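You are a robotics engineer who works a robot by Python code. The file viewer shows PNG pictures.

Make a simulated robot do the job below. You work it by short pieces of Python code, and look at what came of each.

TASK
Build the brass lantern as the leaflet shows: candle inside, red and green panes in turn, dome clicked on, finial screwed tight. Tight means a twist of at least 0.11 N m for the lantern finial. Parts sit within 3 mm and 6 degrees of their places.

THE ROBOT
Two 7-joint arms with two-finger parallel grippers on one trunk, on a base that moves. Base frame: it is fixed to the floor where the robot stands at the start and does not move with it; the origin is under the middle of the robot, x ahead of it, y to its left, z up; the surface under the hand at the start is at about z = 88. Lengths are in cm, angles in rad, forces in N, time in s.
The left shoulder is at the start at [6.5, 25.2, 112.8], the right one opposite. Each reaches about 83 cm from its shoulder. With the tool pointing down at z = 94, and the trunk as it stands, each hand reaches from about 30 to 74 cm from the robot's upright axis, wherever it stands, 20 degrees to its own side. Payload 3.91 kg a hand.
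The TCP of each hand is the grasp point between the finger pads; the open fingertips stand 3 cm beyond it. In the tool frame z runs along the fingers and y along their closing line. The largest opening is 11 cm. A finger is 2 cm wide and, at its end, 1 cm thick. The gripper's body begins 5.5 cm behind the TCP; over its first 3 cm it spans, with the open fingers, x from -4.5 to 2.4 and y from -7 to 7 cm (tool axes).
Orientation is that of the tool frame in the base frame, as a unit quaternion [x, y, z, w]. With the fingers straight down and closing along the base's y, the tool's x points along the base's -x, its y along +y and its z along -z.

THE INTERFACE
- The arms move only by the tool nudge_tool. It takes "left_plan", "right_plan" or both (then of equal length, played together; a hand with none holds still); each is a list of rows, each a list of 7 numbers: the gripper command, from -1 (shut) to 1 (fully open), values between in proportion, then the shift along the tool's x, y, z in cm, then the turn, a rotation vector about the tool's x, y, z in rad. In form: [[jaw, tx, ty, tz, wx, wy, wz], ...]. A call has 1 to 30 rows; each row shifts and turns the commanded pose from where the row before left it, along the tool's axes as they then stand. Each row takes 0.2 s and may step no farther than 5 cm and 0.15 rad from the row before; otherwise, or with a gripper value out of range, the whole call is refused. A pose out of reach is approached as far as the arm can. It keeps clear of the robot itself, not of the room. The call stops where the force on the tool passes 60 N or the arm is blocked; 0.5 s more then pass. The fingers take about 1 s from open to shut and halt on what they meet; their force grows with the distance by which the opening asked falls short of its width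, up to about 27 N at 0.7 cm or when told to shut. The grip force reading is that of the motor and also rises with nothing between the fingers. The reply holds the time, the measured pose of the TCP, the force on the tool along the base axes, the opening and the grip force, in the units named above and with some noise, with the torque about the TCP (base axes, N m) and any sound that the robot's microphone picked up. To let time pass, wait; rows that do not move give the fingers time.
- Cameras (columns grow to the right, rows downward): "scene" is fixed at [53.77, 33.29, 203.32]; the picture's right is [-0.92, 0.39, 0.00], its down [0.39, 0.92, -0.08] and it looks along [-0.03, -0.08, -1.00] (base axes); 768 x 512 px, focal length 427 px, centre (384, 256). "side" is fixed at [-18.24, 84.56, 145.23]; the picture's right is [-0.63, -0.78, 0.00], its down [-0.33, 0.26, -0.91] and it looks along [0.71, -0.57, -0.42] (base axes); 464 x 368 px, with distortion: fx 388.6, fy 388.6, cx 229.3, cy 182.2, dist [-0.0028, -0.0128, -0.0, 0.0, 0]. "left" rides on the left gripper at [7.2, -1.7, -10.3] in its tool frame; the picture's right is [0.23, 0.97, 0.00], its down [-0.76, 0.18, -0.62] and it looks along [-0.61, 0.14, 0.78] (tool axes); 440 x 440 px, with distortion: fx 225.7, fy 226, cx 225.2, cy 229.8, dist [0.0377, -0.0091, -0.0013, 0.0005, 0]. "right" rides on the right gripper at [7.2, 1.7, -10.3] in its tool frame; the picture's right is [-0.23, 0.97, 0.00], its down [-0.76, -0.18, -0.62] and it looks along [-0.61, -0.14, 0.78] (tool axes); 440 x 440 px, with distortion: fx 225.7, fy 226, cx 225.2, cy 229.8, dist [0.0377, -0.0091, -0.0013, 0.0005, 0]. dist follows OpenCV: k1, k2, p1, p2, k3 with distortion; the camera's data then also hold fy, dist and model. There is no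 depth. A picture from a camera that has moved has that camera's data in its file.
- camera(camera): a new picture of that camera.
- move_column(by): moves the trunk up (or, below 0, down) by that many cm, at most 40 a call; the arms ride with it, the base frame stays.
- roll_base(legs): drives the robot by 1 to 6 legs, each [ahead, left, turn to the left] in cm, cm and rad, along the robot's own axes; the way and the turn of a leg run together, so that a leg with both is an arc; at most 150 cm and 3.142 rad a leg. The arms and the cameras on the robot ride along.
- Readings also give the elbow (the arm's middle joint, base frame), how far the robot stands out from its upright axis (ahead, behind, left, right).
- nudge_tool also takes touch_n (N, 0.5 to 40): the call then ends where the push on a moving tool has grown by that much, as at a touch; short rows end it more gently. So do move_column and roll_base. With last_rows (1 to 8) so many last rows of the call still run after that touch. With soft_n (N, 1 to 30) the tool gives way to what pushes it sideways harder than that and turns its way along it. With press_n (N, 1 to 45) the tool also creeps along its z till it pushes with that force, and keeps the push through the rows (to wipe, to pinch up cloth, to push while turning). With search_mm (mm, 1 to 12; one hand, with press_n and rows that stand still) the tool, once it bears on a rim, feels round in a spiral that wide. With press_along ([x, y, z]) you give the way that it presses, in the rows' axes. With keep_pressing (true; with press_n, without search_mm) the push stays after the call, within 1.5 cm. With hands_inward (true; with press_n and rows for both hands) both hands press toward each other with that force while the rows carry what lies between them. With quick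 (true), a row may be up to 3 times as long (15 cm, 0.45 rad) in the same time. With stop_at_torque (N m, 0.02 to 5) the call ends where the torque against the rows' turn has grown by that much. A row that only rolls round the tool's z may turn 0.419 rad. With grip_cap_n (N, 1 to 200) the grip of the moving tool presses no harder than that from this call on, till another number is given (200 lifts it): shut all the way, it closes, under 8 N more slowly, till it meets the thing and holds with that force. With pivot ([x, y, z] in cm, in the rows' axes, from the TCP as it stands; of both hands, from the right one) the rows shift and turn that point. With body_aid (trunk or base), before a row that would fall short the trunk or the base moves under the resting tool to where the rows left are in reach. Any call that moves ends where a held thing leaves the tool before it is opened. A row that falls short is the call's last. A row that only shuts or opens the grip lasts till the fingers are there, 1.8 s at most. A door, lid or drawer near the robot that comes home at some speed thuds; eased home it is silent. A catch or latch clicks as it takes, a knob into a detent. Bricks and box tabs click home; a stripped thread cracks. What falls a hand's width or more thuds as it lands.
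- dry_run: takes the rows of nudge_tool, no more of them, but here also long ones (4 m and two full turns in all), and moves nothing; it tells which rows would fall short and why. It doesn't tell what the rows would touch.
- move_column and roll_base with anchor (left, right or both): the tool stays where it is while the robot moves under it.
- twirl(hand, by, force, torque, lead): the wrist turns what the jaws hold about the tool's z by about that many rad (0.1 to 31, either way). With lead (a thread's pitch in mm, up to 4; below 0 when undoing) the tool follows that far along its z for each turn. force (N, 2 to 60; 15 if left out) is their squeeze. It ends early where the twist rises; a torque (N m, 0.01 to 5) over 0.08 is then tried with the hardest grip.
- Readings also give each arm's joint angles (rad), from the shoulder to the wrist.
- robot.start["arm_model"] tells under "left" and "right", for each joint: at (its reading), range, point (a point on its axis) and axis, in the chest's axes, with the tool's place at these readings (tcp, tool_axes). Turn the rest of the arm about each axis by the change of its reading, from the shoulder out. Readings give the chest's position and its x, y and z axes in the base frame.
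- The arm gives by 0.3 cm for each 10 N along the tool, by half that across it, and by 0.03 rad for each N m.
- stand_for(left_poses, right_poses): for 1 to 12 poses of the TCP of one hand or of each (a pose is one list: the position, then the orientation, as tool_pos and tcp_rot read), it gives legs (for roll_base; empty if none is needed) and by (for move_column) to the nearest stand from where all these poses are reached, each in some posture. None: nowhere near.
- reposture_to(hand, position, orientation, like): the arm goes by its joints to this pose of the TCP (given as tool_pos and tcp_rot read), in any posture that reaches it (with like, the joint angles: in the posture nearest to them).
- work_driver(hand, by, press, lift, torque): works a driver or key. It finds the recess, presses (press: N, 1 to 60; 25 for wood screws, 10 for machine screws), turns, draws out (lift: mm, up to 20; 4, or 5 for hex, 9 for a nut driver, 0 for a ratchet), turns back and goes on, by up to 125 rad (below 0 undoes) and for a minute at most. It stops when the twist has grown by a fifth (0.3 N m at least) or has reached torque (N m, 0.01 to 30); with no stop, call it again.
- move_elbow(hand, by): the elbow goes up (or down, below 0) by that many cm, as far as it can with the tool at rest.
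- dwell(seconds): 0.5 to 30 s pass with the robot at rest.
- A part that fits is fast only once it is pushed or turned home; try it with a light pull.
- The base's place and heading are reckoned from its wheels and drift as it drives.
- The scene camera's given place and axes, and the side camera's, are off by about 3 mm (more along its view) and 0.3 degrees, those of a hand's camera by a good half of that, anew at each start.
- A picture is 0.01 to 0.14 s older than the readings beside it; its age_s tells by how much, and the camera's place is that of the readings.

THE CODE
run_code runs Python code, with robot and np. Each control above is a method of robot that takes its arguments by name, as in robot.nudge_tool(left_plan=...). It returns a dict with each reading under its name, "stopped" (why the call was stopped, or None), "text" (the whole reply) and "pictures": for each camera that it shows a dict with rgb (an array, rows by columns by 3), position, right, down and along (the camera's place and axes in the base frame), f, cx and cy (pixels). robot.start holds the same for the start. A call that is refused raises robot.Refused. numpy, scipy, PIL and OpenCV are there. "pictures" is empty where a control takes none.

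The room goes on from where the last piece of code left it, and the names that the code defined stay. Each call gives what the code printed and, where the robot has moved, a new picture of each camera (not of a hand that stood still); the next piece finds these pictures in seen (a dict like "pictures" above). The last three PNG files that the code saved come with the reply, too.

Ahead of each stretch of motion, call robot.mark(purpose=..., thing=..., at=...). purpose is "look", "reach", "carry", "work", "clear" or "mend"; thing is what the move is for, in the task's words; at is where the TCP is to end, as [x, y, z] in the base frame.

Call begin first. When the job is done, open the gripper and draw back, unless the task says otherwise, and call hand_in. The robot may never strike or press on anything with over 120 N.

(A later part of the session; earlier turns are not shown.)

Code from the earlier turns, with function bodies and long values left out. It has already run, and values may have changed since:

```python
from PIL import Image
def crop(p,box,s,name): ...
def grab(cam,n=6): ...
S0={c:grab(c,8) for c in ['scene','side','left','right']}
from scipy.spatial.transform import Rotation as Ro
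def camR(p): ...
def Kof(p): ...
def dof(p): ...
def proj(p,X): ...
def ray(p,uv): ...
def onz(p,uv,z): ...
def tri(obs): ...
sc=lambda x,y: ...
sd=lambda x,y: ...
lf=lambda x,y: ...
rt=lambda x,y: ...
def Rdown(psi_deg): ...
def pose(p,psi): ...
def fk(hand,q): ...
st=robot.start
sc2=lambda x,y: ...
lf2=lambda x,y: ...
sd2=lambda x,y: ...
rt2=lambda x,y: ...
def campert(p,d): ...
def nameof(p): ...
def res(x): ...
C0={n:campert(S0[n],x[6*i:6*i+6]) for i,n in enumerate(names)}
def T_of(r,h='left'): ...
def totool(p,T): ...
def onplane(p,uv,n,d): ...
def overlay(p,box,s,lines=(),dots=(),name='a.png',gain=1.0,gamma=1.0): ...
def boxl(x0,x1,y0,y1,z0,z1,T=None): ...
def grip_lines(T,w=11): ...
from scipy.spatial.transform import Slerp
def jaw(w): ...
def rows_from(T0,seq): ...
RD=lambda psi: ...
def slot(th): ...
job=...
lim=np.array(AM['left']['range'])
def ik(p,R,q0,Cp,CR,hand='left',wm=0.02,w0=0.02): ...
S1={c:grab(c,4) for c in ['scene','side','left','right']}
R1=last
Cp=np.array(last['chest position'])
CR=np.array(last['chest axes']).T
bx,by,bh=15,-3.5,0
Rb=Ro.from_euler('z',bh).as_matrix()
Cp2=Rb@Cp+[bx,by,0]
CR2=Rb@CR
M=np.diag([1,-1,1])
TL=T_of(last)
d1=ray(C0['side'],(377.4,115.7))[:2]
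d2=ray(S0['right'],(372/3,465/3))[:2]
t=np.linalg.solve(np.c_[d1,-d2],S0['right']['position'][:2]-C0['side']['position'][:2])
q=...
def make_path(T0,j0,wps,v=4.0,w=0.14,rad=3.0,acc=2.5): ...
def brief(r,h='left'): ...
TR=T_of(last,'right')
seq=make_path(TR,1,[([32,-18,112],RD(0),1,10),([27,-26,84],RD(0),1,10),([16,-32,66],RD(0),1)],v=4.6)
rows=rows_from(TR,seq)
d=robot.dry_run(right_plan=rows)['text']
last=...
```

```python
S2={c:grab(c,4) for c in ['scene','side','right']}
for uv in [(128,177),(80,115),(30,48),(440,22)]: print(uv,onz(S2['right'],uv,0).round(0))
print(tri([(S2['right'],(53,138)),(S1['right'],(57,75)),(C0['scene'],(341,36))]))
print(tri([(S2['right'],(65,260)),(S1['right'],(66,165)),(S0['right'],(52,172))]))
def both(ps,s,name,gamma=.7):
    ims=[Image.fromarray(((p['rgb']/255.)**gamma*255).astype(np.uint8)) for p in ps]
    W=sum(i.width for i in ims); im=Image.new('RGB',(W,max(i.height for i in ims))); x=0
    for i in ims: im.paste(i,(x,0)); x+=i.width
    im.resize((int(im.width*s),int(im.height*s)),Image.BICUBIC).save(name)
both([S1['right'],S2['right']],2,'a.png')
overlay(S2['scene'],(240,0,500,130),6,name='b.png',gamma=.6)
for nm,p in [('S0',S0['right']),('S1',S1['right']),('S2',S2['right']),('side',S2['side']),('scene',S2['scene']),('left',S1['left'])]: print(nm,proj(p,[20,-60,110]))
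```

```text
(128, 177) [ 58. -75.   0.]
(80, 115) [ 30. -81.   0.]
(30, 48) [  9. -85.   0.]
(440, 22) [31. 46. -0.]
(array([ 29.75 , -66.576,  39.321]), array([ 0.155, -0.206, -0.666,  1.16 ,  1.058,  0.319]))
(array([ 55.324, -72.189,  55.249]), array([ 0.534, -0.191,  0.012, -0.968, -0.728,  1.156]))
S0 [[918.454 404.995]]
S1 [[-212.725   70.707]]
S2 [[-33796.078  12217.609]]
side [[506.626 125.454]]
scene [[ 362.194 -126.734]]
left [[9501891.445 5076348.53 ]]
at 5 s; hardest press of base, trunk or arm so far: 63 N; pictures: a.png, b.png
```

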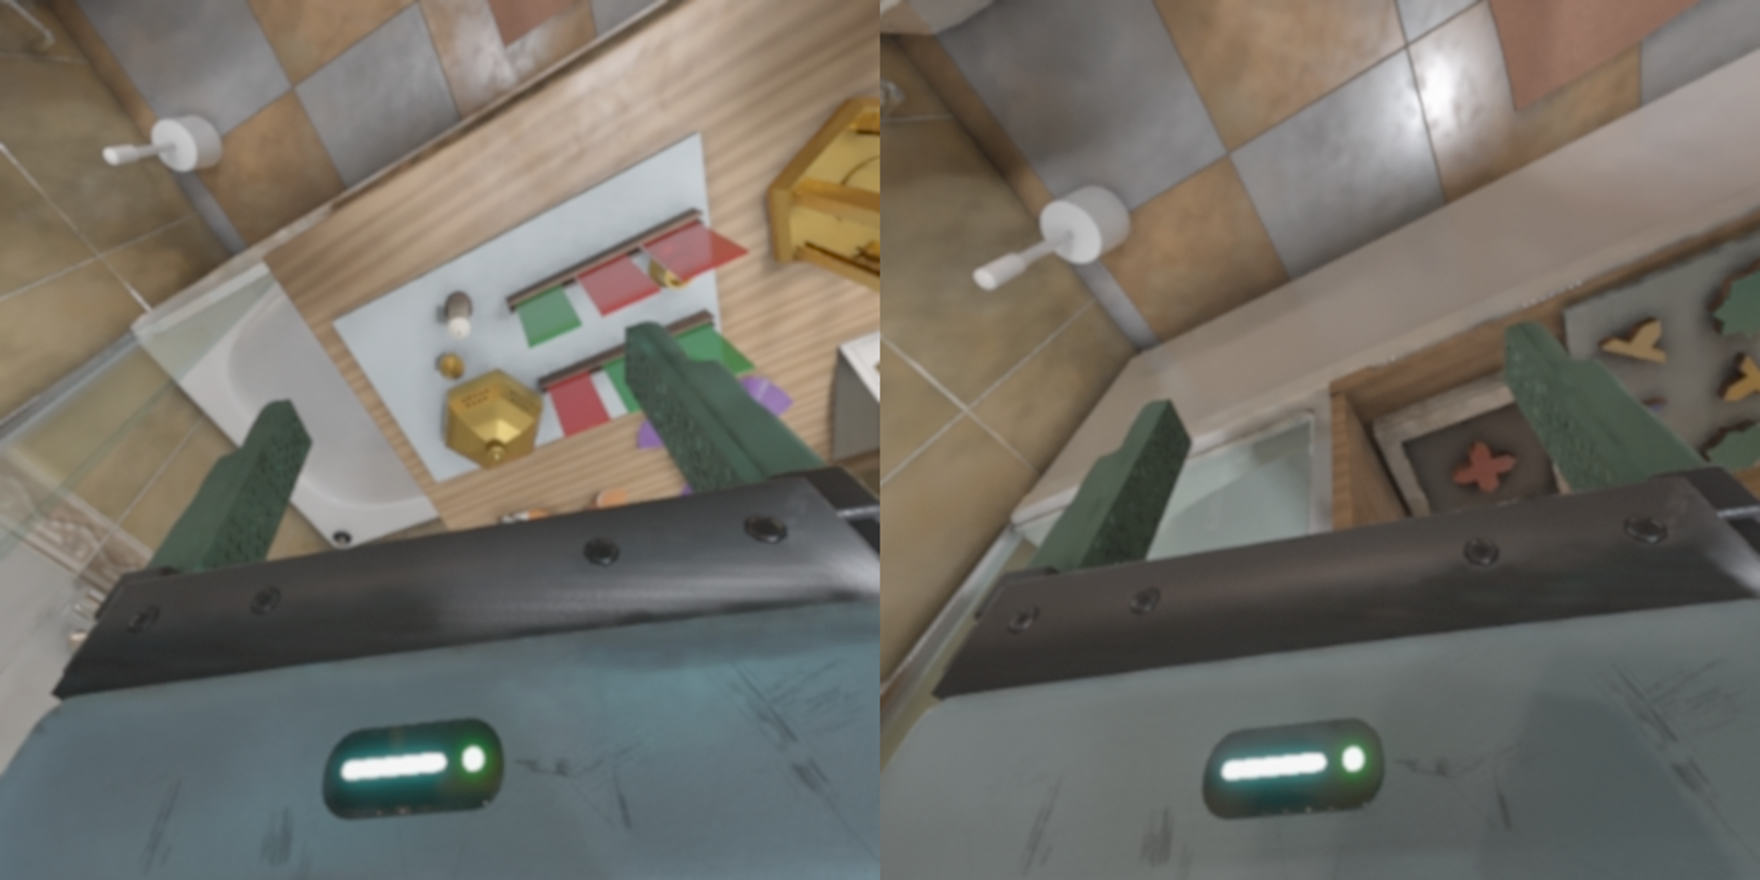

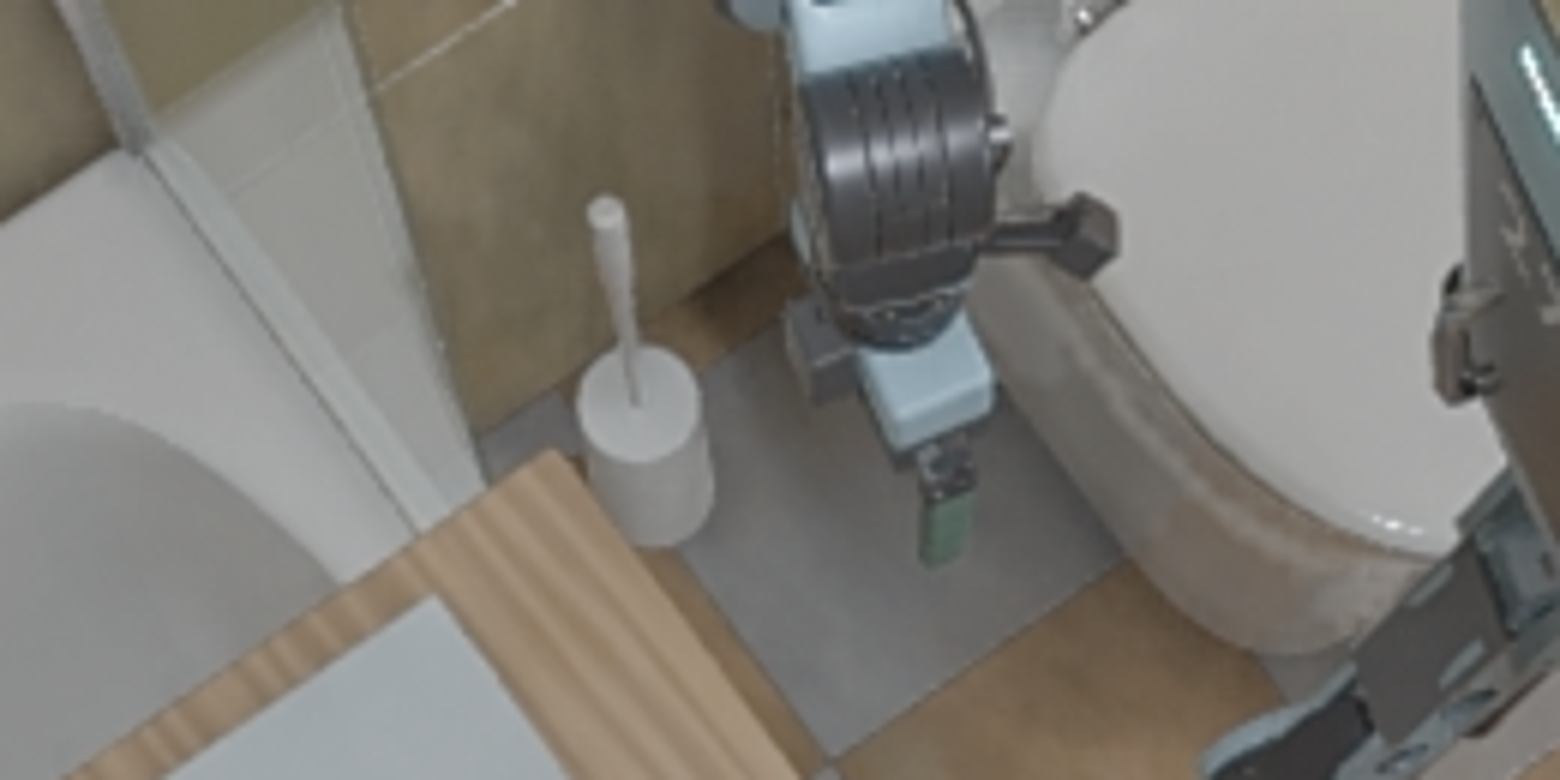

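```python
TR=T_of(last,'right'); TL=T_of(last)
seq=make_path(TR,1,[([30,-20.5,94],RD(0),1)],v=2.5)
robot.mark(purpose="mend",thing="right arm off the obstacle it touched",at=[30,-20.5,94])
last=robot.nudge_tool(right_plan=rows_from(TR,seq)); brief(last,'right'); print(last['right_elbow'],last['stands out'])
TL=T_of(last)
W=TL[0]+np.array([0,0,19.]); Rt=Ro.from_euler('x',-42,degrees=True).as_matrix()@RD(0)
pt=W+Rt@np.array([0,0,19.]); print(pt)
seq=make_path(TL,1,[(pt,Rt,1)]); rows=rows_from(TL,seq); d=robot.dry_run(left_plan=rows)['text']; print(d)
if 'every row' in d and not last['stopped']:
    robot.mark(purpose="look",thing="obstacle at the right wall",at=[float(a) for a in pt])
    last=robot.nudge_tool(left_plan=rows); brief(last)
    S3=grab('left',4); overlay(S3,(0,0,260,280),5,dots=[last['right_elbow'],[20,-59,110]],name='a.png',gamma=.7)
```

```text
t 7.0 pos [ 29.79 -20.39  94.04] yaw,tilt [-0.115 -0.229 -0.115] F [0.1, 0.2, 0.4] M [0.0, -0.01, -0.01] open 11.0 gf 0.0 stopped None
    left_joint angles: [-0.042, 2.433, 0.632, 1.742, 2.4, -1.578, 0.586] | right joints allow a turn about the tool's z of: [4.887, -1.396] | hardest press of base, trunk or arm so far: 63 N | stops so far: 1
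[23.91, -50.48, 116.84] [44.8, 28.0, 53.6, 57.2]
[ 39.7    17.617 135.67 ]
every row is in reach
t 8.8 pos [ 39.55  17.58 135.94] yaw,tilt [  0.214  -0.082 -41.836] F [1.0, -0.1, -0.3] M [0.0, -0.03, 0.0] open 11.02 gf 0.1 stopped None
    left_joint angles: [-0.346, 2.255, 1.117, 1.737, 2.709, -1.283, 0.773] | left joints allow a turn about the tool's z of: [4.189, -2.269] | hardest press of base, trunk or arm so far: 63 N | stops so far: 1
at 9 s; hardest press of base, trunk or arm so far: 63 N; pictures: scene, right, left, side, a.png
```

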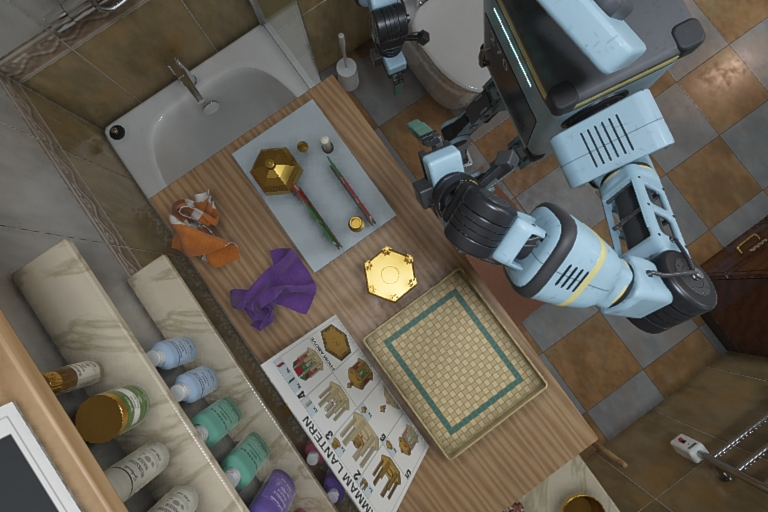

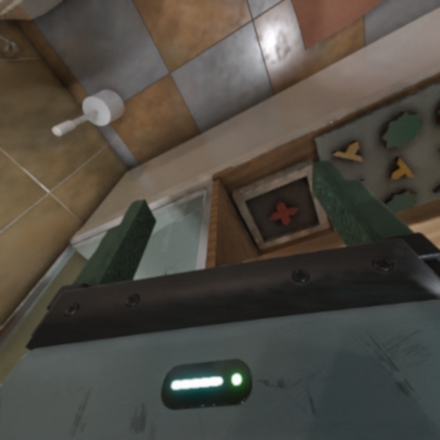

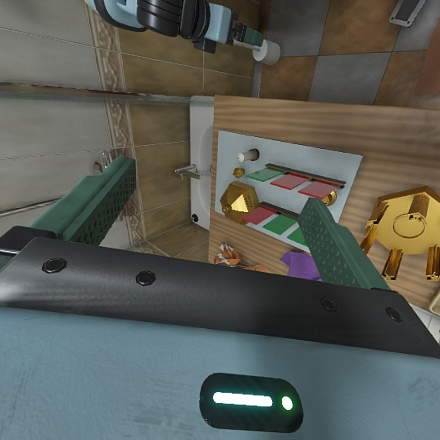

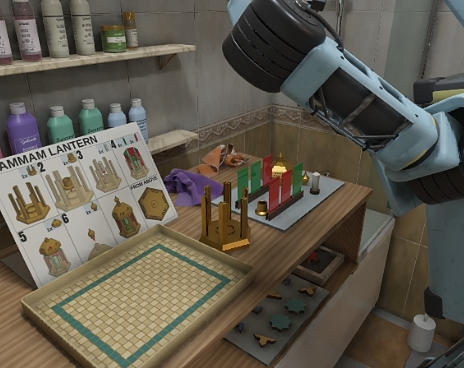

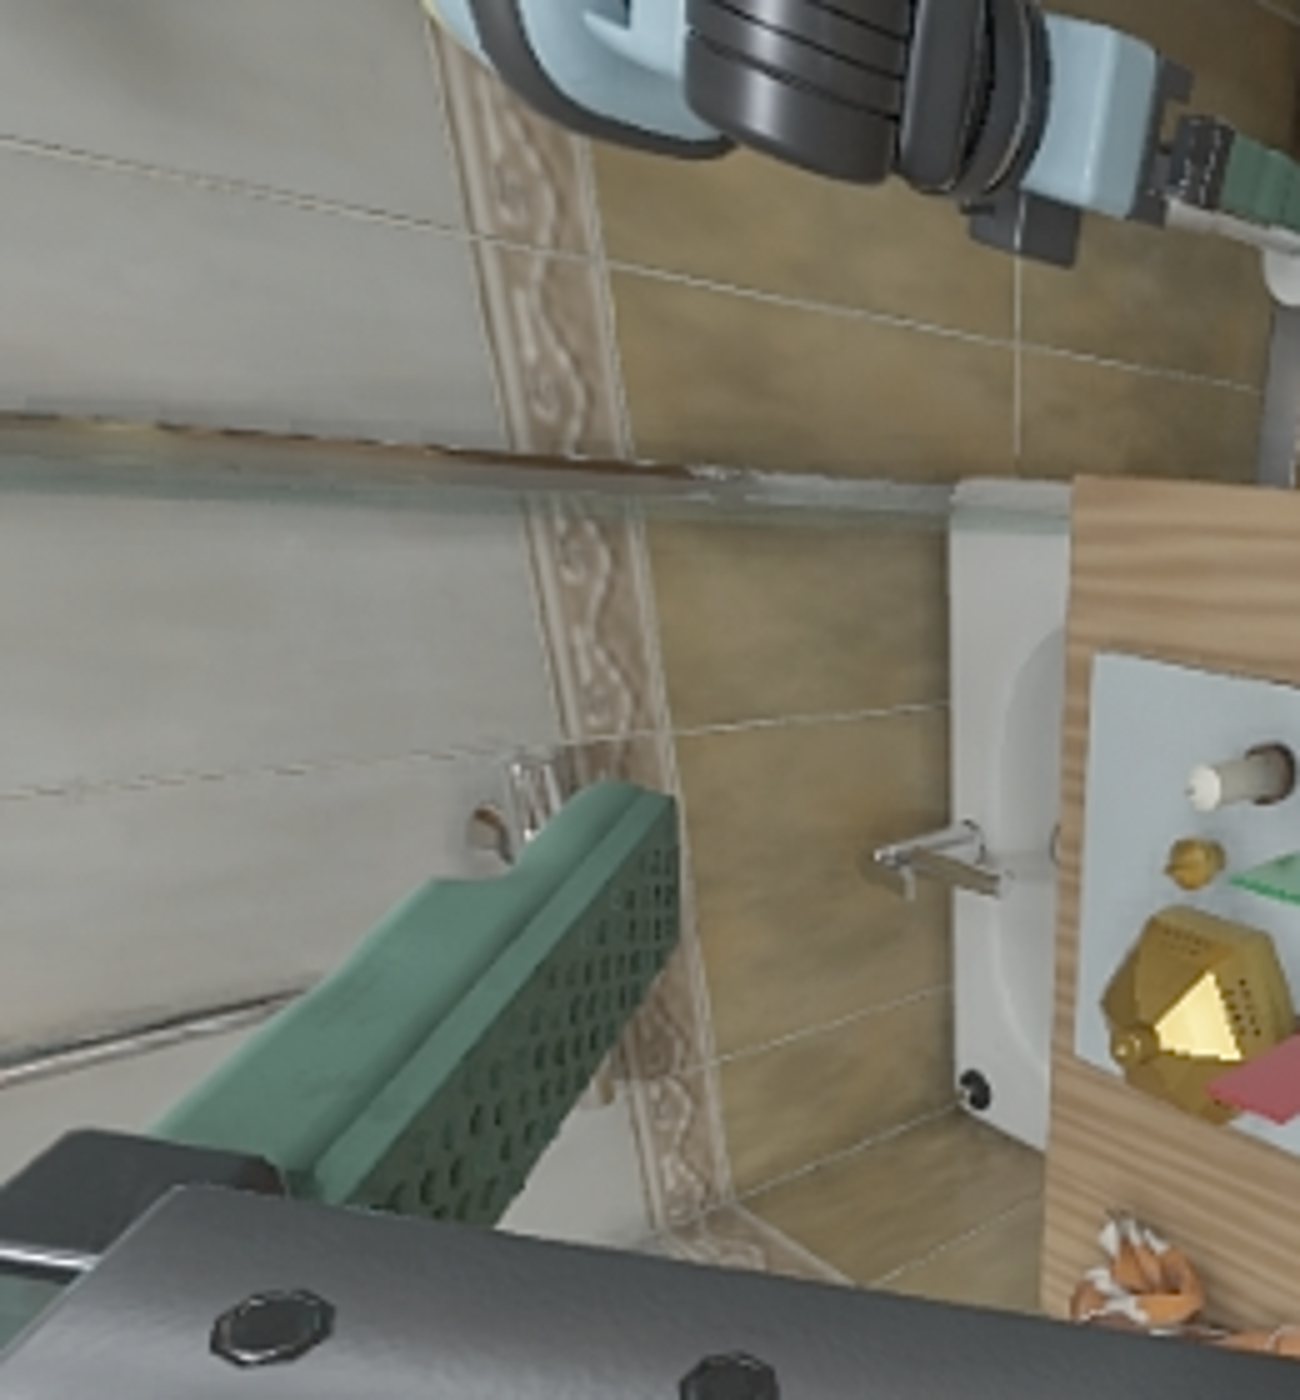

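```python
for u in (0,40,80,130,180):
    print(u,[onplane(S3,(u,0),[0,1,0],y).round(0) for y in (-50,-60,-70,-78)])
Cp=np.array(last['chest position']); CR=np.array(last['chest axes']).T
q=np.array(last['right_joint angles'])
print(q)
TR=T_of(last,'right')
for bx,by,p in [(0,0,TR[0]),(5,-1,TR[0]),(10,-2,TR[0]),(15,-3.5,TR[0]),(0,0,[31,-22,80]),(0,0,[31,-24,66]),(0,0,[24,-24,66]),(0,0,[18,-24,62])]:
    q,e=ik(np.array(p),RD(0),q,Cp+[bx,by,0],CR,'right'); print(bx,p,q,round(e,2),(Cp+[bx,by,0]+CR@fk('right',q)[2][3]).round(0))
```

```text
0 [array([ 36., -50., 127.]), array([ 37., -60., 125.]), array([ 37., -70., 123.]), array([ 38., -78., 121.])]
40 [array([ 35., -50., 121.]), array([ 35., -60., 117.]), array([ 35., -70., 114.]), array([ 35., -78., 111.])]
80 [array([ 33., -50., 113.]), array([ 33., -60., 108.]), array([ 33., -70., 104.]), array([ 33., -78., 101.])]
130 [array([ 30., -50., 101.]), array([ 29., -60.,  95.]), array([ 29., -70.,  89.]), array([ 29., -78.,  84.])]
180 [array([ 26., -50.,  85.]), array([ 25., -60.,  77.]), array([ 24., -70.,  69.]), array([ 23., -78.,  62.])]
[ 1.553  0.955 -1.662  2.398 -1.913  1.48  -1.67 ]
0 [ 29.84 -20.54  93.98] [ 1.637  0.953 -1.752  2.4   -1.896  1.429 -1.659] 0.0 [ 24. -50. 118.]
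5 [ 29.84 -20.54  93.98] [ 1.77   0.891 -1.96   2.513 -1.934  1.354 -1.47 ] 0.92 [ 31. -50. 120.]
10 [ 29.84 -20.54  93.98] [ 2.1    0.565 -2.38   2.513 -1.909  1.005 -1.209] 4.4 [ 42. -43. 129.]
15 [ 29.84 -20.54  93.98] [ 2.255  0.059 -2.558  2.513 -1.988  0.653 -0.769] 7.23 [ 49. -29. 134.]
0 [31, -22, 80] [ 1.388  0.885 -1.892  2.109 -2.19   1.186 -1.743] 0.0 [ 24. -49. 112.]
0 [31, -24, 66] [ 1.056  0.768 -1.802  1.687 -2.342  0.961 -1.896] 0.0 [ 21. -46. 104.]
0 [24, -24, 66] [ 0.914  0.845 -1.771  1.853 -2.539  1.015 -1.766] 0.0 [ 18. -48. 103.]
0 [18, -24, 62] [ 0.741  0.823 -1.761  1.802 -2.722  0.967 -1.68 ] 0.0 [ 14. -47. 101.]
at 9 s; hardest press of base, trunk or arm so far: 63 N; pictures: none, as the robot has not moved
```

```python
def jac(hand,q):
    p0,R0,_=fk(hand,q); J=np.zeros((6,7))
    for i in range(7):
        d=np.zeros(7); d[i]=1e-5; p,R,_=fk(hand,q+d); J[:3,i]=(p-p0)/1e-5/100; J[3:,i]=Ro.from_matrix(R@R0.T).as_rotvec()/1e-5
    return J
def sim(hand,q,seq,Cp,CR,k=0,qr=None):
    q=np.array(q,float); out=[]
    for p,R,_ in seq:
        pc=CR.T@(np.array(p)-Cp); Rc=CR.T@R
        for it in range(4):
            p0,R0,_=fk(hand,q); e=np.r_[(pc-p0)/100,Ro.from_matrix(Rc@R0.T).as_rotvec()]; J=jac(hand,q); Ji=np.linalg.pinv(J)
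            q=q+Ji@e
            if k and it==0: q=q+k*(np.eye(7)-Ji@J)@(qr-q)
        out.append((q.copy(),Cp+CR@fk(hand,q)[2][3]))
    return out
T1=T_of(R1,'right')
seq=make_path(T1,1,[([32,-18,112],RD(0),1,10),([28.63,-23.46,87.43],RD(0),1)],v=4.6)
for k,qr in [(0,None),(0.02,lim.mean(1)),(0.05,np.array(st['right_joint angles']))]:
    o=sim('right',R1['right_joint angles'],seq,Cp,CR,k,qr); print(k,o[-1])
    o=sim('right',[1.436,1.04,-1.777,2.349,-2.107,1.335,-1.761],make_path((np.array([28.63,-23.46,87.43]),RD(0)),1,[([30,-20.5,94],RD(0),1)],v=2.5),Cp,CR,k,qr); print('  back',o[-1])
def swivel(hand,q,dz,Cp,CR):
    q=np.array(q,float); z0=(CR@fk(hand,q)[2][3])[2]
    for i in range(400):
        n=np.linalg.svd(jac(hand,q))[2][-1]; z=(CR@fk(hand,q)[2][3])[2]
        if abs(z-z0)>=abs(dz): break
        z1=(CR@fk(hand,q+n*1e-3)[2][3])[2]; q=q+n*0.01*np.sign((z1-z)*dz)
    return q
for dz in (0,6,9,12):
    q=swivel('right',last['right_joint angles'],dz,Cp,CR); print('dz',dz,q,Cp+CR@fk('right',q)[2][3])
    o=sim('right',q,make_path(TR,1,[([28,-21,76],RD(0),1,8),([17,-23,62],RD(0),1)],v=4),Cp,CR)
    print([a[1].round(0).tolist() for a in o[::2]],o[-1])
```

```text
0 (array([ 1.337,  1.042, -1.664,  2.346, -2.116,  1.388, -1.772]), array([ 20.122, -52.277, 113.528]))
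  back (array([ 1.566,  0.956, -1.672,  2.395, -1.904,  1.471, -1.676]), array([ 23.972, -50.512, 117.021]))
0.02 (array([ 1.272,  1.044, -1.591,  2.346, -2.124,  1.418, -1.791]), array([ 19.559, -52.308, 112.651]))
  back (array([ 1.527,  0.958, -1.628,  2.395, -1.911,  1.495, -1.684]), array([ 23.727, -50.546, 116.337]))
0.05 (array([ 1.394,  1.038, -1.728,  2.346, -2.108,  1.362, -1.756]), array([ 20.617, -52.218, 114.302]))
  back (array([ 1.583,  0.955, -1.69 ,  2.395, -1.901,  1.462, -1.673]), array([ 24.078, -50.492, 117.317]))
dz 0 [ 1.553  0.955 -1.662  2.398 -1.913  1.48  -1.67 ] [ 23.934 -50.482 116.76 ]
[[24.0, -50.0, 116.0], [23.0, -50.0, 113.0], [22.0, -49.0, 110.0], [21.0, -48.0, 106.0], [19.0, -47.0, 103.0], [17.0, -46.0, 101.0]] (array([ 0.879,  0.772, -1.974,  1.815, -2.742,  0.944, -1.511]), array([ 17.235, -46.287, 101.267]))
dz 6 [ 1.88   0.9   -2.024  2.398 -1.861  1.274 -1.601] [ 25.977 -49.439 122.785]
[[26.0, -49.0, 122.0], [27.0, -48.0, 118.0], [27.0, -47.0, 114.0], [26.0, -46.0, 110.0], [23.0, -45.0, 105.0], [22.0, -44.0, 103.0]] (array([ 1.073,  0.685, -2.248,  1.815, -2.743,  0.873, -1.299]), array([ 21.718, -44.287, 102.856]))
dz 9 [ 2.023  0.847 -2.185  2.398 -1.839  1.166 -1.568] [ 26.909 -48.342 125.83 ]
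[[27.0, -48.0, 125.0], [28.0, -47.0, 121.0], [29.0, -46.0, 116.0], [27.0, -45.0, 111.0], [25.0, -44.0, 106.0], [23.0, -43.0, 103.0]] (array([ 1.14 ,  0.638, -2.35 ,  1.815, -2.75 ,  0.844, -1.206]), array([ 23.458, -43.138, 103.491]))
dz 12 [ 2.144  0.779 -2.326  2.398 -1.82   1.055 -1.536] [ 27.743 -46.861 128.791]
[[28.0, -47.0, 128.0], [30.0, -45.0, 123.0], [30.0, -44.0, 118.0], [29.0, -43.0, 112.0], [27.0, -43.0, 107.0], [25.0, -42.0, 104.0]] (array([ 1.19 ,  0.594, -2.431,  1.815, -2.759,  0.819, -1.125]), array([ 24.848, -42.03 , 104.008]))
at 9 s; hardest press of base, trunk or arm so far: 63 N; pictures: none, as the robot has not moved
```

```python
robot.mark(purpose="mend",thing="right arm tucked in, away from the obstacle",at=[17,-24.5,61])
last=robot.move_elbow(hand='right',by=6); brief(last,'right'); print(last['right_elbow'],last['right_joint angles'])
TR=T_of(last,'right')
seq=make_path(TR,1,[([28,-21,76],RD(0),1,8),([17,-24.5,61],RD(0),1)],v=3.2)
o=sim('right',last['right_joint angles'],seq,Cp,CR); print([a[1].round(0).tolist() for a in o[::2]],o[-1])
rows=rows_from(TR,seq); d=robot.dry_run(right_plan=rows)['text']; print(len(rows),d)
if 'every row' in d and not last['stopped']:
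    last=robot.nudge_tool(right_plan=rows); brief(last,'right'); print(last['right_elbow'],last['stands out'])
```

```text
t 10.1 pos [ 29.86 -20.51  94.  ] yaw,tilt [-0.115 -0.229 -0.   ] F [0.5, 0.7, 0.1] M [0.02, 0.0, 0.02] open 11.0 gf 0.1 stopped None
    left_joint angles: [-0.347, 2.253, 1.117, 1.737, 2.712, -1.283, 0.773] | hardest press of base, trunk or arm so far: 63 N | stops so far: 1
[26.04, -49.42, 123.05] [1.899, 0.895, -2.04, 2.4, -1.859, 1.262, -1.599]
[[26.0, -49.0, 123.0], [27.0, -49.0, 120.0], [27.0, -48.0, 116.0], [27.0, -47.0, 113.0], [25.0, -46.0, 109.0], [24.0, -46.0, 106.0], [22.0, -45.0, 104.0]] (array([ 1.065,  0.701, -2.26 ,  1.776, -2.757,  0.824, -1.306]), array([ 21.314, -44.733, 102.915]))
14 every row is in reach
t 13.3 pos [ 17.   -24.4   61.17] yaw,tilt [-0.     0.344  0.115] F [-0.4, 0.1, 0.4] M [0.03, 0.02, 0.03] open 11.0 gf 0.1 stopped None
    left_joint angles: [-0.347, 2.251, 1.117, 1.737, 2.712, -1.283, 0.771] | right joints allow a turn about the tool's z of: [5.236, -1.92] | hardest press of base, trunk or arm so far: 63 N | stops so far: 1
[19.38, -45.91, 102.14] [44.9, 28.0, 57.1, 53.9]
at 13 s; hardest press of base, trunk or arm so far: 63 N; pictures: scene, right, side
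```

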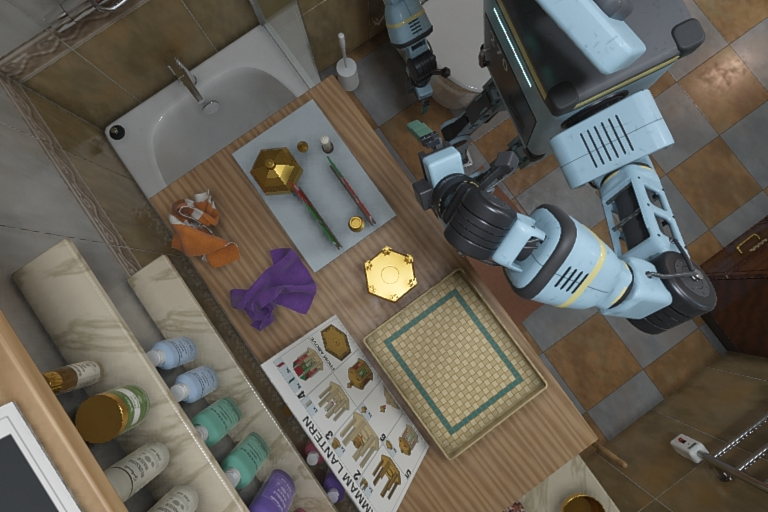

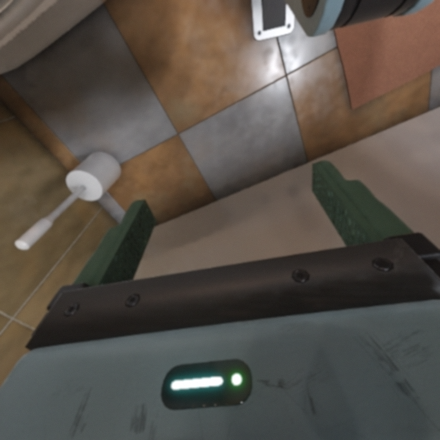

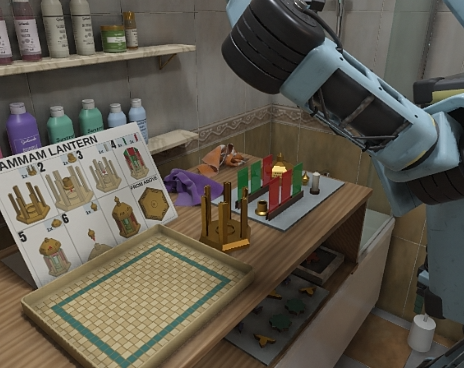

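```python
robot.mark(purpose="reach",thing="candle cup",at=[54.4,13.8,106])
last=robot.roll_base(legs=[[16,-2,0]]); print(last['text'])
S4=grab('left',4); R4=last
overlay(S4,(0,0,440,280),3,name='a.png')
```

```text
t: 18.8
left_tool_pos: [50.01, 16.58, 136.02]
left_tcp_rot: [-0.002, 0.933, -0.359, -0.002]
left_contact_force: [-0.3, 0.0, -0.1]
left_wrist_torque: [-0.01, -0.02, -0.03]
left_opening: 11.02
left_grip_force: 0.1
left_joint angles: [-0.347, 2.251, 1.117, 1.737, 2.712, -1.283, 0.771]
left_elbow: [27.4, 48.57, 141.13]
right_tool_pos: [27.32, -25.63, 61.32]
right_tcp_rot: [0.001, 1.0, 0.0, -0.003]
right_contact_force: [0.0, -0.4, -0.1]
right_wrist_torque: [-0.01, 0.02, 0.0]
right_opening: 11.0
right_grip_force: 0.1
right_joint angles: [0.986, 0.747, -2.133, 1.78, -2.735, 0.859, -1.421]
right_elbow: [29.47, -47.0, 102.4]
trunk travel left (down, up): [-48.2, 3.2]
robot x, y, heading: [10.7, -1.41, 0.0]
stands out: [44.9, 28.0, 57.1, 53.9]
chest position: [11.35, -1.12, 123.41]
chest axes: [[0.9672, 0.0016, -0.2538], [-0.0016, 1.0, 0.0], [0.2538, 0.0004, 0.9672]]
hardest press of base, trunk or arm so far: 63 N
stops so far: 2
stopped in leg 1: the robot was blocked (the scanner: something stands in the base's way); the commanded pose is now the measured one
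at 19 s; hardest press of base, trunk or arm so far: 63 N; pictures: scene, right, left, side, a.png
```

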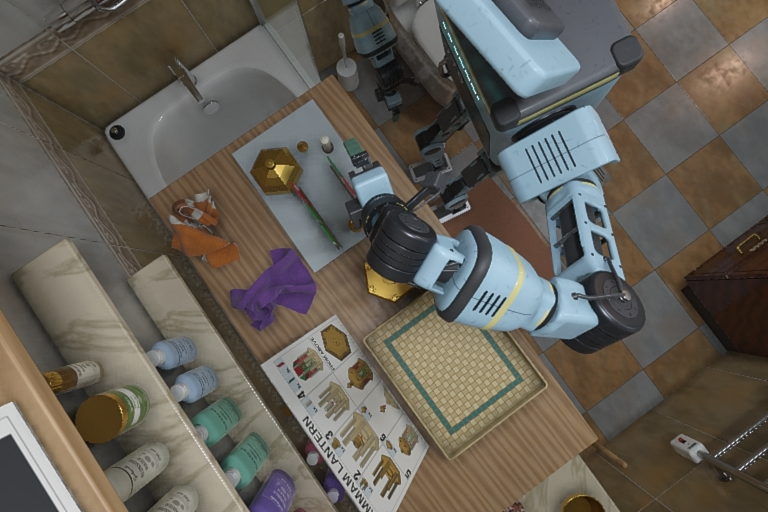

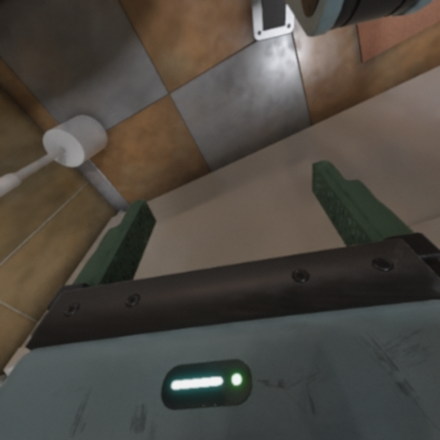

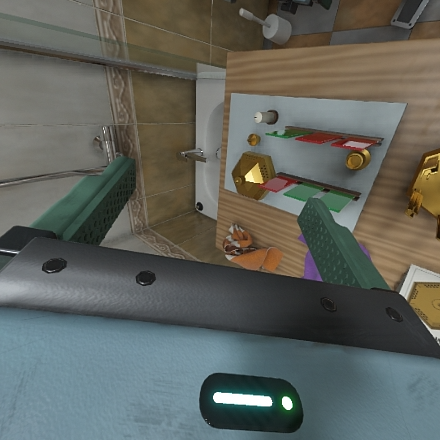

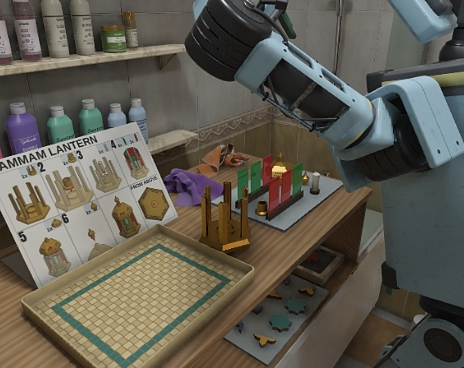

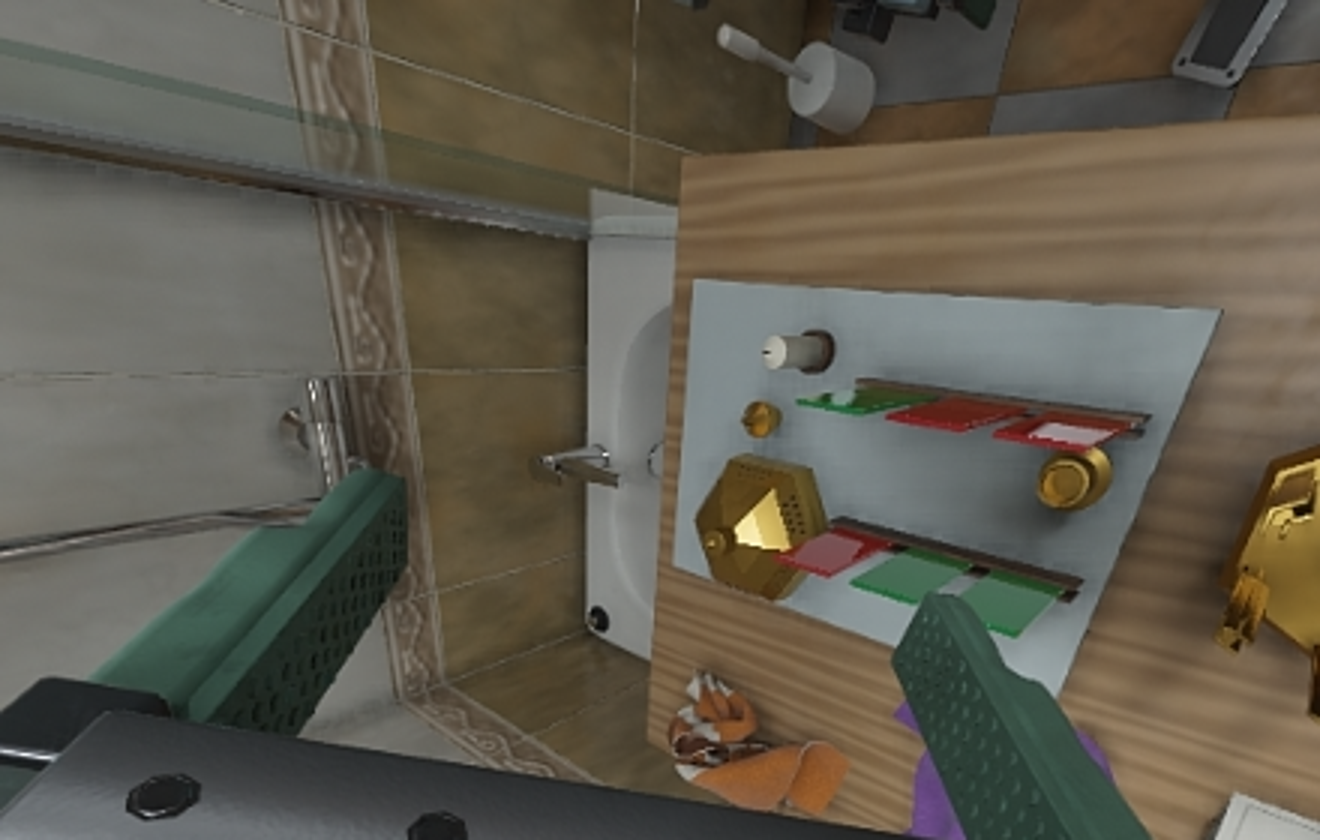

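```python
Cp=np.array(last['chest position']); CR=np.array(last['chest axes']).T
q=np.array([2.2,.8,-1.2,1.6,2.0,-1.7,0.7])
for p,ps in job:
    q,e=ik(np.array(p),RD(ps),q,Cp,CR); print(np.round(p,1),ps,q,round(e,2),(Cp+CR@fk('left',q)[2][3]).round(0))
pA=np.array([53,24,113.]); qA,e=ik(pA,RD(12),np.array([1.7,1.,-1.2,2,2.0,-1.7,1.2]),Cp,CR,w0=0.05); print(qA,e)
q0=np.array(last['left_joint angles'])
for s in np.linspace(0,1,9):
    p,R,J=fk('left',q0+(qA-q0)*s); print((Cp+CR@p).round(0),(Cp+CR@J[3]).round(0))
```

```text
[ 54.4  13.8 106. ] 12 [ 2.029  0.637 -1.759  1.887  1.704 -1.457  1.435] 0.0 [ 41.  42. 128.]
[54.4 13.8 94. ] 12 [ 1.734  0.623 -1.752  1.841  1.432 -1.365  1.447] 0.0 [ 42.  41. 120.]
[ 54.4  13.8 109. ] 12 [ 2.106  0.633 -1.766  1.876  1.777 -1.479  1.42 ] 0.0 [ 41.  41. 130.]
[ 51.   30.3 109. ] 16 [ 2.15   1.115 -1.798  2.042  1.724 -1.564  1.188] 0.0 [ 30.  53. 128.]
[51.  30.3 96. ] 16 [ 1.737  1.111 -1.712  2.024  1.436 -1.39   1.206] 0.0 [ 31.  53. 121.]
[ 51.   30.3 107. ] 16 [ 2.068  1.123 -1.762  2.051  1.675 -1.547  1.194] 0.0 [ 30.  53. 126.]
[ 53.   -8.3 107. ] 0 [ 2.029  0.012 -1.72   1.478  1.787 -1.447  1.435] 0.0 [ 46.  22. 129.]
[53.  -8.3 96. ] 0 [ 1.774  0.004 -1.747  1.451  1.538 -1.39   1.453] 0.0 [ 46.  21. 121.]
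[ 53.   -8.3 112. ] 0 [ 2.132  0.01  -1.697  1.45   1.889 -1.49   1.405] 0.0 [ 45.  22. 133.]
[ 51.   30.3 112. ] 0 [ 2.238  1.103 -1.813  2.023  1.789 -1.606  0.899] 0.0 [ 30.  52. 129.]
[ 64.2   2.7 101. ] -78 [ 1.879  0.193 -1.748  1.255  1.671 -1.427 -0.312] 0.0 [ 46.  28. 124.]
[ 64.2   2.7 116. ] -78 [ 2.18   0.162 -1.779  1.177  1.948 -1.572 -0.384] 0.0 [ 45.  27. 134.]
[ 54.5  33.9 116. ] -44 [ 2.338  1.07  -1.862  1.818  1.842 -1.669 -0.044] 0.0 [ 30.  52. 131.]
[ 54.5  33.9 102. ] -44 [ 1.934  1.12  -1.762  1.888  1.585 -1.466 -0.008] 0.0 [ 30.  53. 124.]
[ 55.9  29.1 116. ] -104 [ 2.302  0.95  -1.834  1.797  1.863 -1.635 -0.996] 0.0 [ 33.  49. 132.]
[ 46.2  31.5 116. ] -104 [ 2.376  1.21  -1.799  2.147  1.887 -1.708 -0.88 ] 0.0 [ 26.  54. 130.]
[ 46.2  31.5 102. ] -104 [ 1.926  1.26  -1.748  2.223  1.544 -1.486 -0.855] 0.0 [ 26.  55. 124.]
[ 47.5  26.7 116. ] -44 [ 2.348  1.062 -1.787  2.125  1.91  -1.646  0.278] 0.0 [ 30.  52. 132.]
[ 47.5  26.7 102. ] -44 [ 1.944  1.101 -1.771  2.2    1.557 -1.462  0.325] 0.0 [ 31.  52. 124.]
[ 52.4  25.5 116. ] 16 [ 2.32   0.941 -1.814  1.947  1.894 -1.616  1.256] 0.0 [ 33.  49. 133.]
[ 67.8  -7.2 110. ] 0 [ 1.974 -0.254 -1.689  0.557  1.777 -1.61   0.805] 0.0 [ 44.  13. 127.]
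[67.8 -7.2 98. ] 0 [ 1.738 -0.252 -1.63   0.56   1.556 -1.477  0.813] 0.0 [ 45.  13. 120.]
[ 67.8  -7.2 114. ] 0 [ 2.035 -0.297 -1.669  0.457  1.801 -1.679  0.755] 0.0 [ 44.  12. 129.]
[ 59.  -10.4  93. ] 0 [ 1.658 -0.132 -1.679  1.055  1.465 -1.414  1.203] 0.0 [ 45.  17. 117.]
[ 51.   30.3 120. ] 0 [ 2.433  1.048 -1.825  1.926  1.944 -1.726  0.867] 0.0 [ 29.  52. 133.]
[ 51.   30.3 116. ] -120 [ 2.345  1.079 -1.826  1.982  1.871 -1.663 -1.21 ] 0.0 [ 29.  52. 131.]
[ 51.   30.3 116. ] 30 [ 2.358  1.077 -1.842  1.982  1.875 -1.656  1.406] 0.0 [ 29.  52. 131.]
[ 2.095  0.921 -1.625  1.956  1.781 -1.658  1.247] 0.00015647656527934152
[ 50.  17. 136.] [ 27.  48. 141.]
[ 50.  28. 135.] [ 21.  52. 140.]
[ 49.  36. 132.] [ 16.  55. 135.]
[ 48.  41. 126.] [ 14.  57. 130.]
[ 48.  40. 121.] [ 16.  57. 124.]
[ 50.  36. 116.] [ 20.  57. 121.]
[ 51.  31. 114.] [ 26.  55. 120.]
[ 52.  26. 113.] [ 31.  52. 123.]
[ 53.  24. 113.] [ 35.  49. 129.]
at 19 s; hardest press of base, trunk or arm so far: 63 N; pictures: none, as the robot has not moved
```

```python
robot.mark(purpose="reach",thing="candle cup",at=[54.4,13.8,94.4])
last=robot.reposture_to(hand='left',position=[53,24,113],orientation=[float(a) for a in Rdown(12).as_quat()],like=[float(a) for a in qA]); brief(last)
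V={}
def snap(name,n=6):
    p=grab('left',n); p['T']=T_of(last); p['open']=last['left_opening']; V[name]=p; return p
p=snap('a1'); print({k:v for k,v in totool(p,p['T']).items() if k in('position','right','down','along')})
overlay(p,(0,0,440,300),3,name='a.png')
```

```text
t 24.6 pos [ 53.    24.05 113.01] yaw,tilt [12.06   0.102 -0.126] F [0.0, 0.6, 0.5] M [0.05, 0.03, -0.02] open 11.02 gf 0.1 stopped None
    left_joint angles: [2.046, 0.923, -1.564, 1.953, 1.765, -1.689, 1.25] | hardest press of base, trunk or arm so far: 63 N | stops so far: 2
{'position': array([  7.281,  -1.637, -10.271]), 'right': array([ 0.227,  0.974, -0.001]), 'down': array([-0.763,  0.178, -0.622]), 'along': array([-0.606,  0.142,  0.783])}
at 25 s; hardest press of base, trunk or arm so far: 63 N; pictures: scene, left, side, a.png
```

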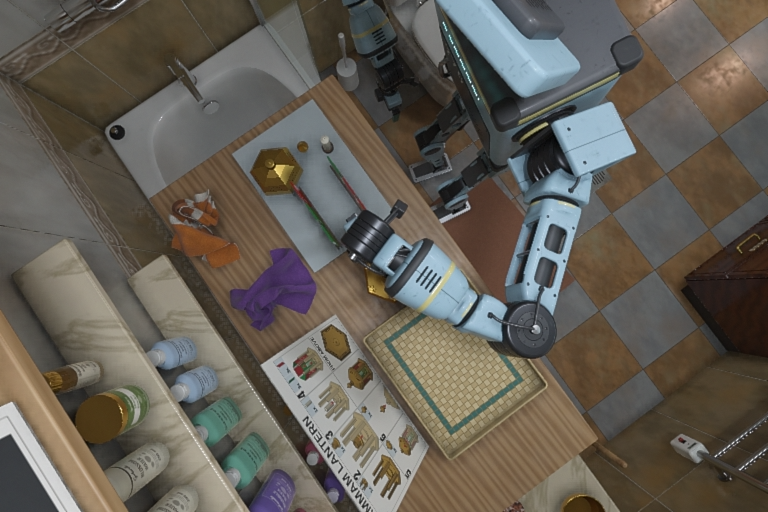

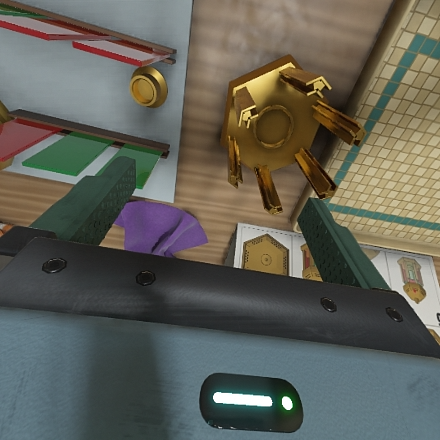

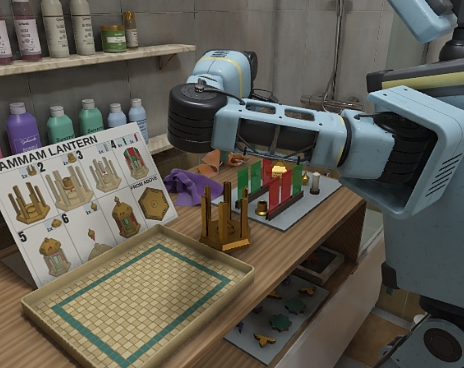

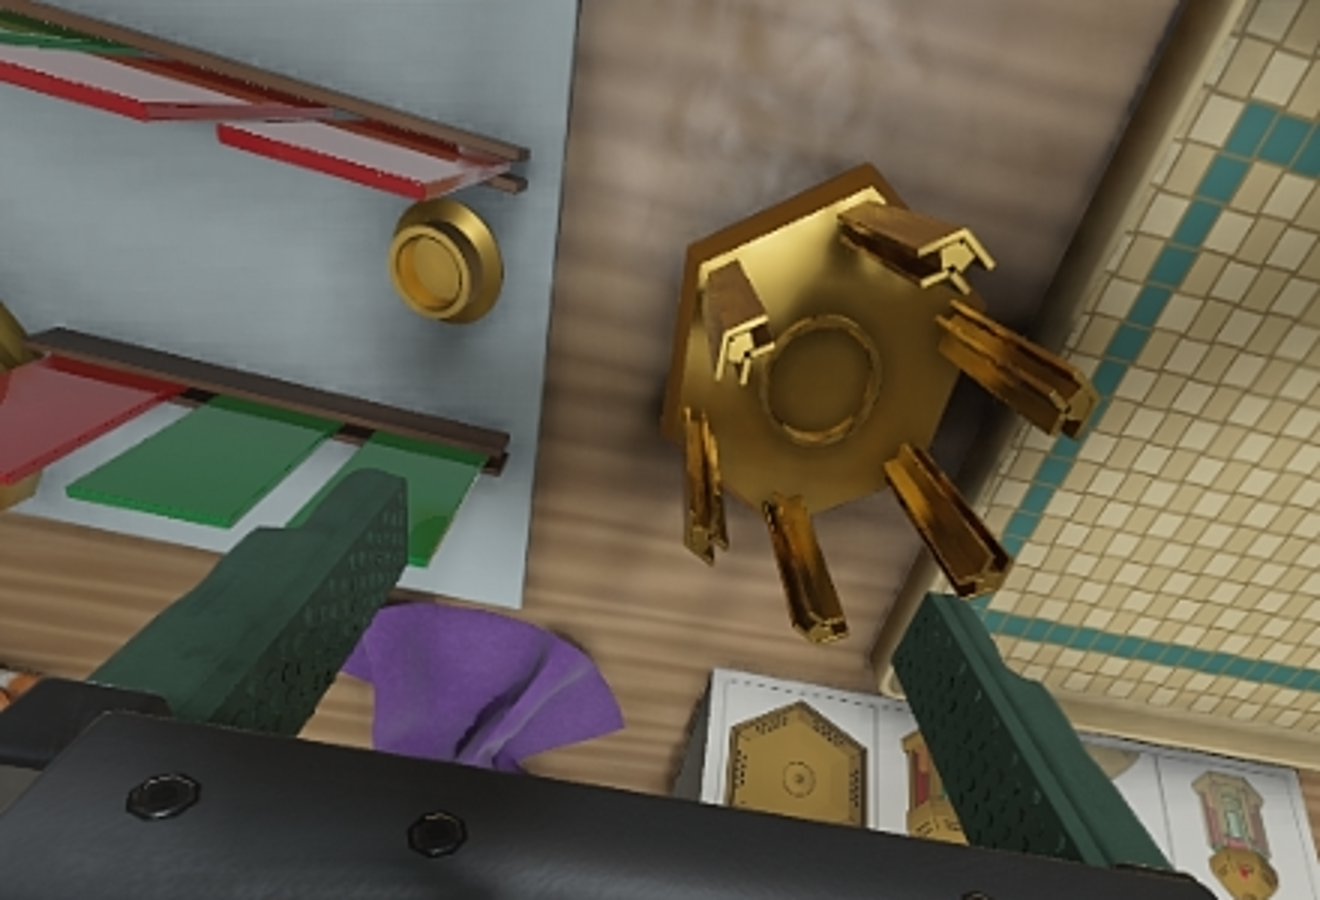

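```python
p=V['a1']
overlay(p,(215,48,340,135),11,name='a.png',gamma=.8)
overlay(p,(215,95,375,220),9,name='b.png',gamma=.6)
overlay(p,(65,30,185,115),11,name='c.png',gamma=.8)
```

```text
at 25 s; hardest press of base, trunk or arm so far: 63 N; pictures: a.png, b.png, c.png
```

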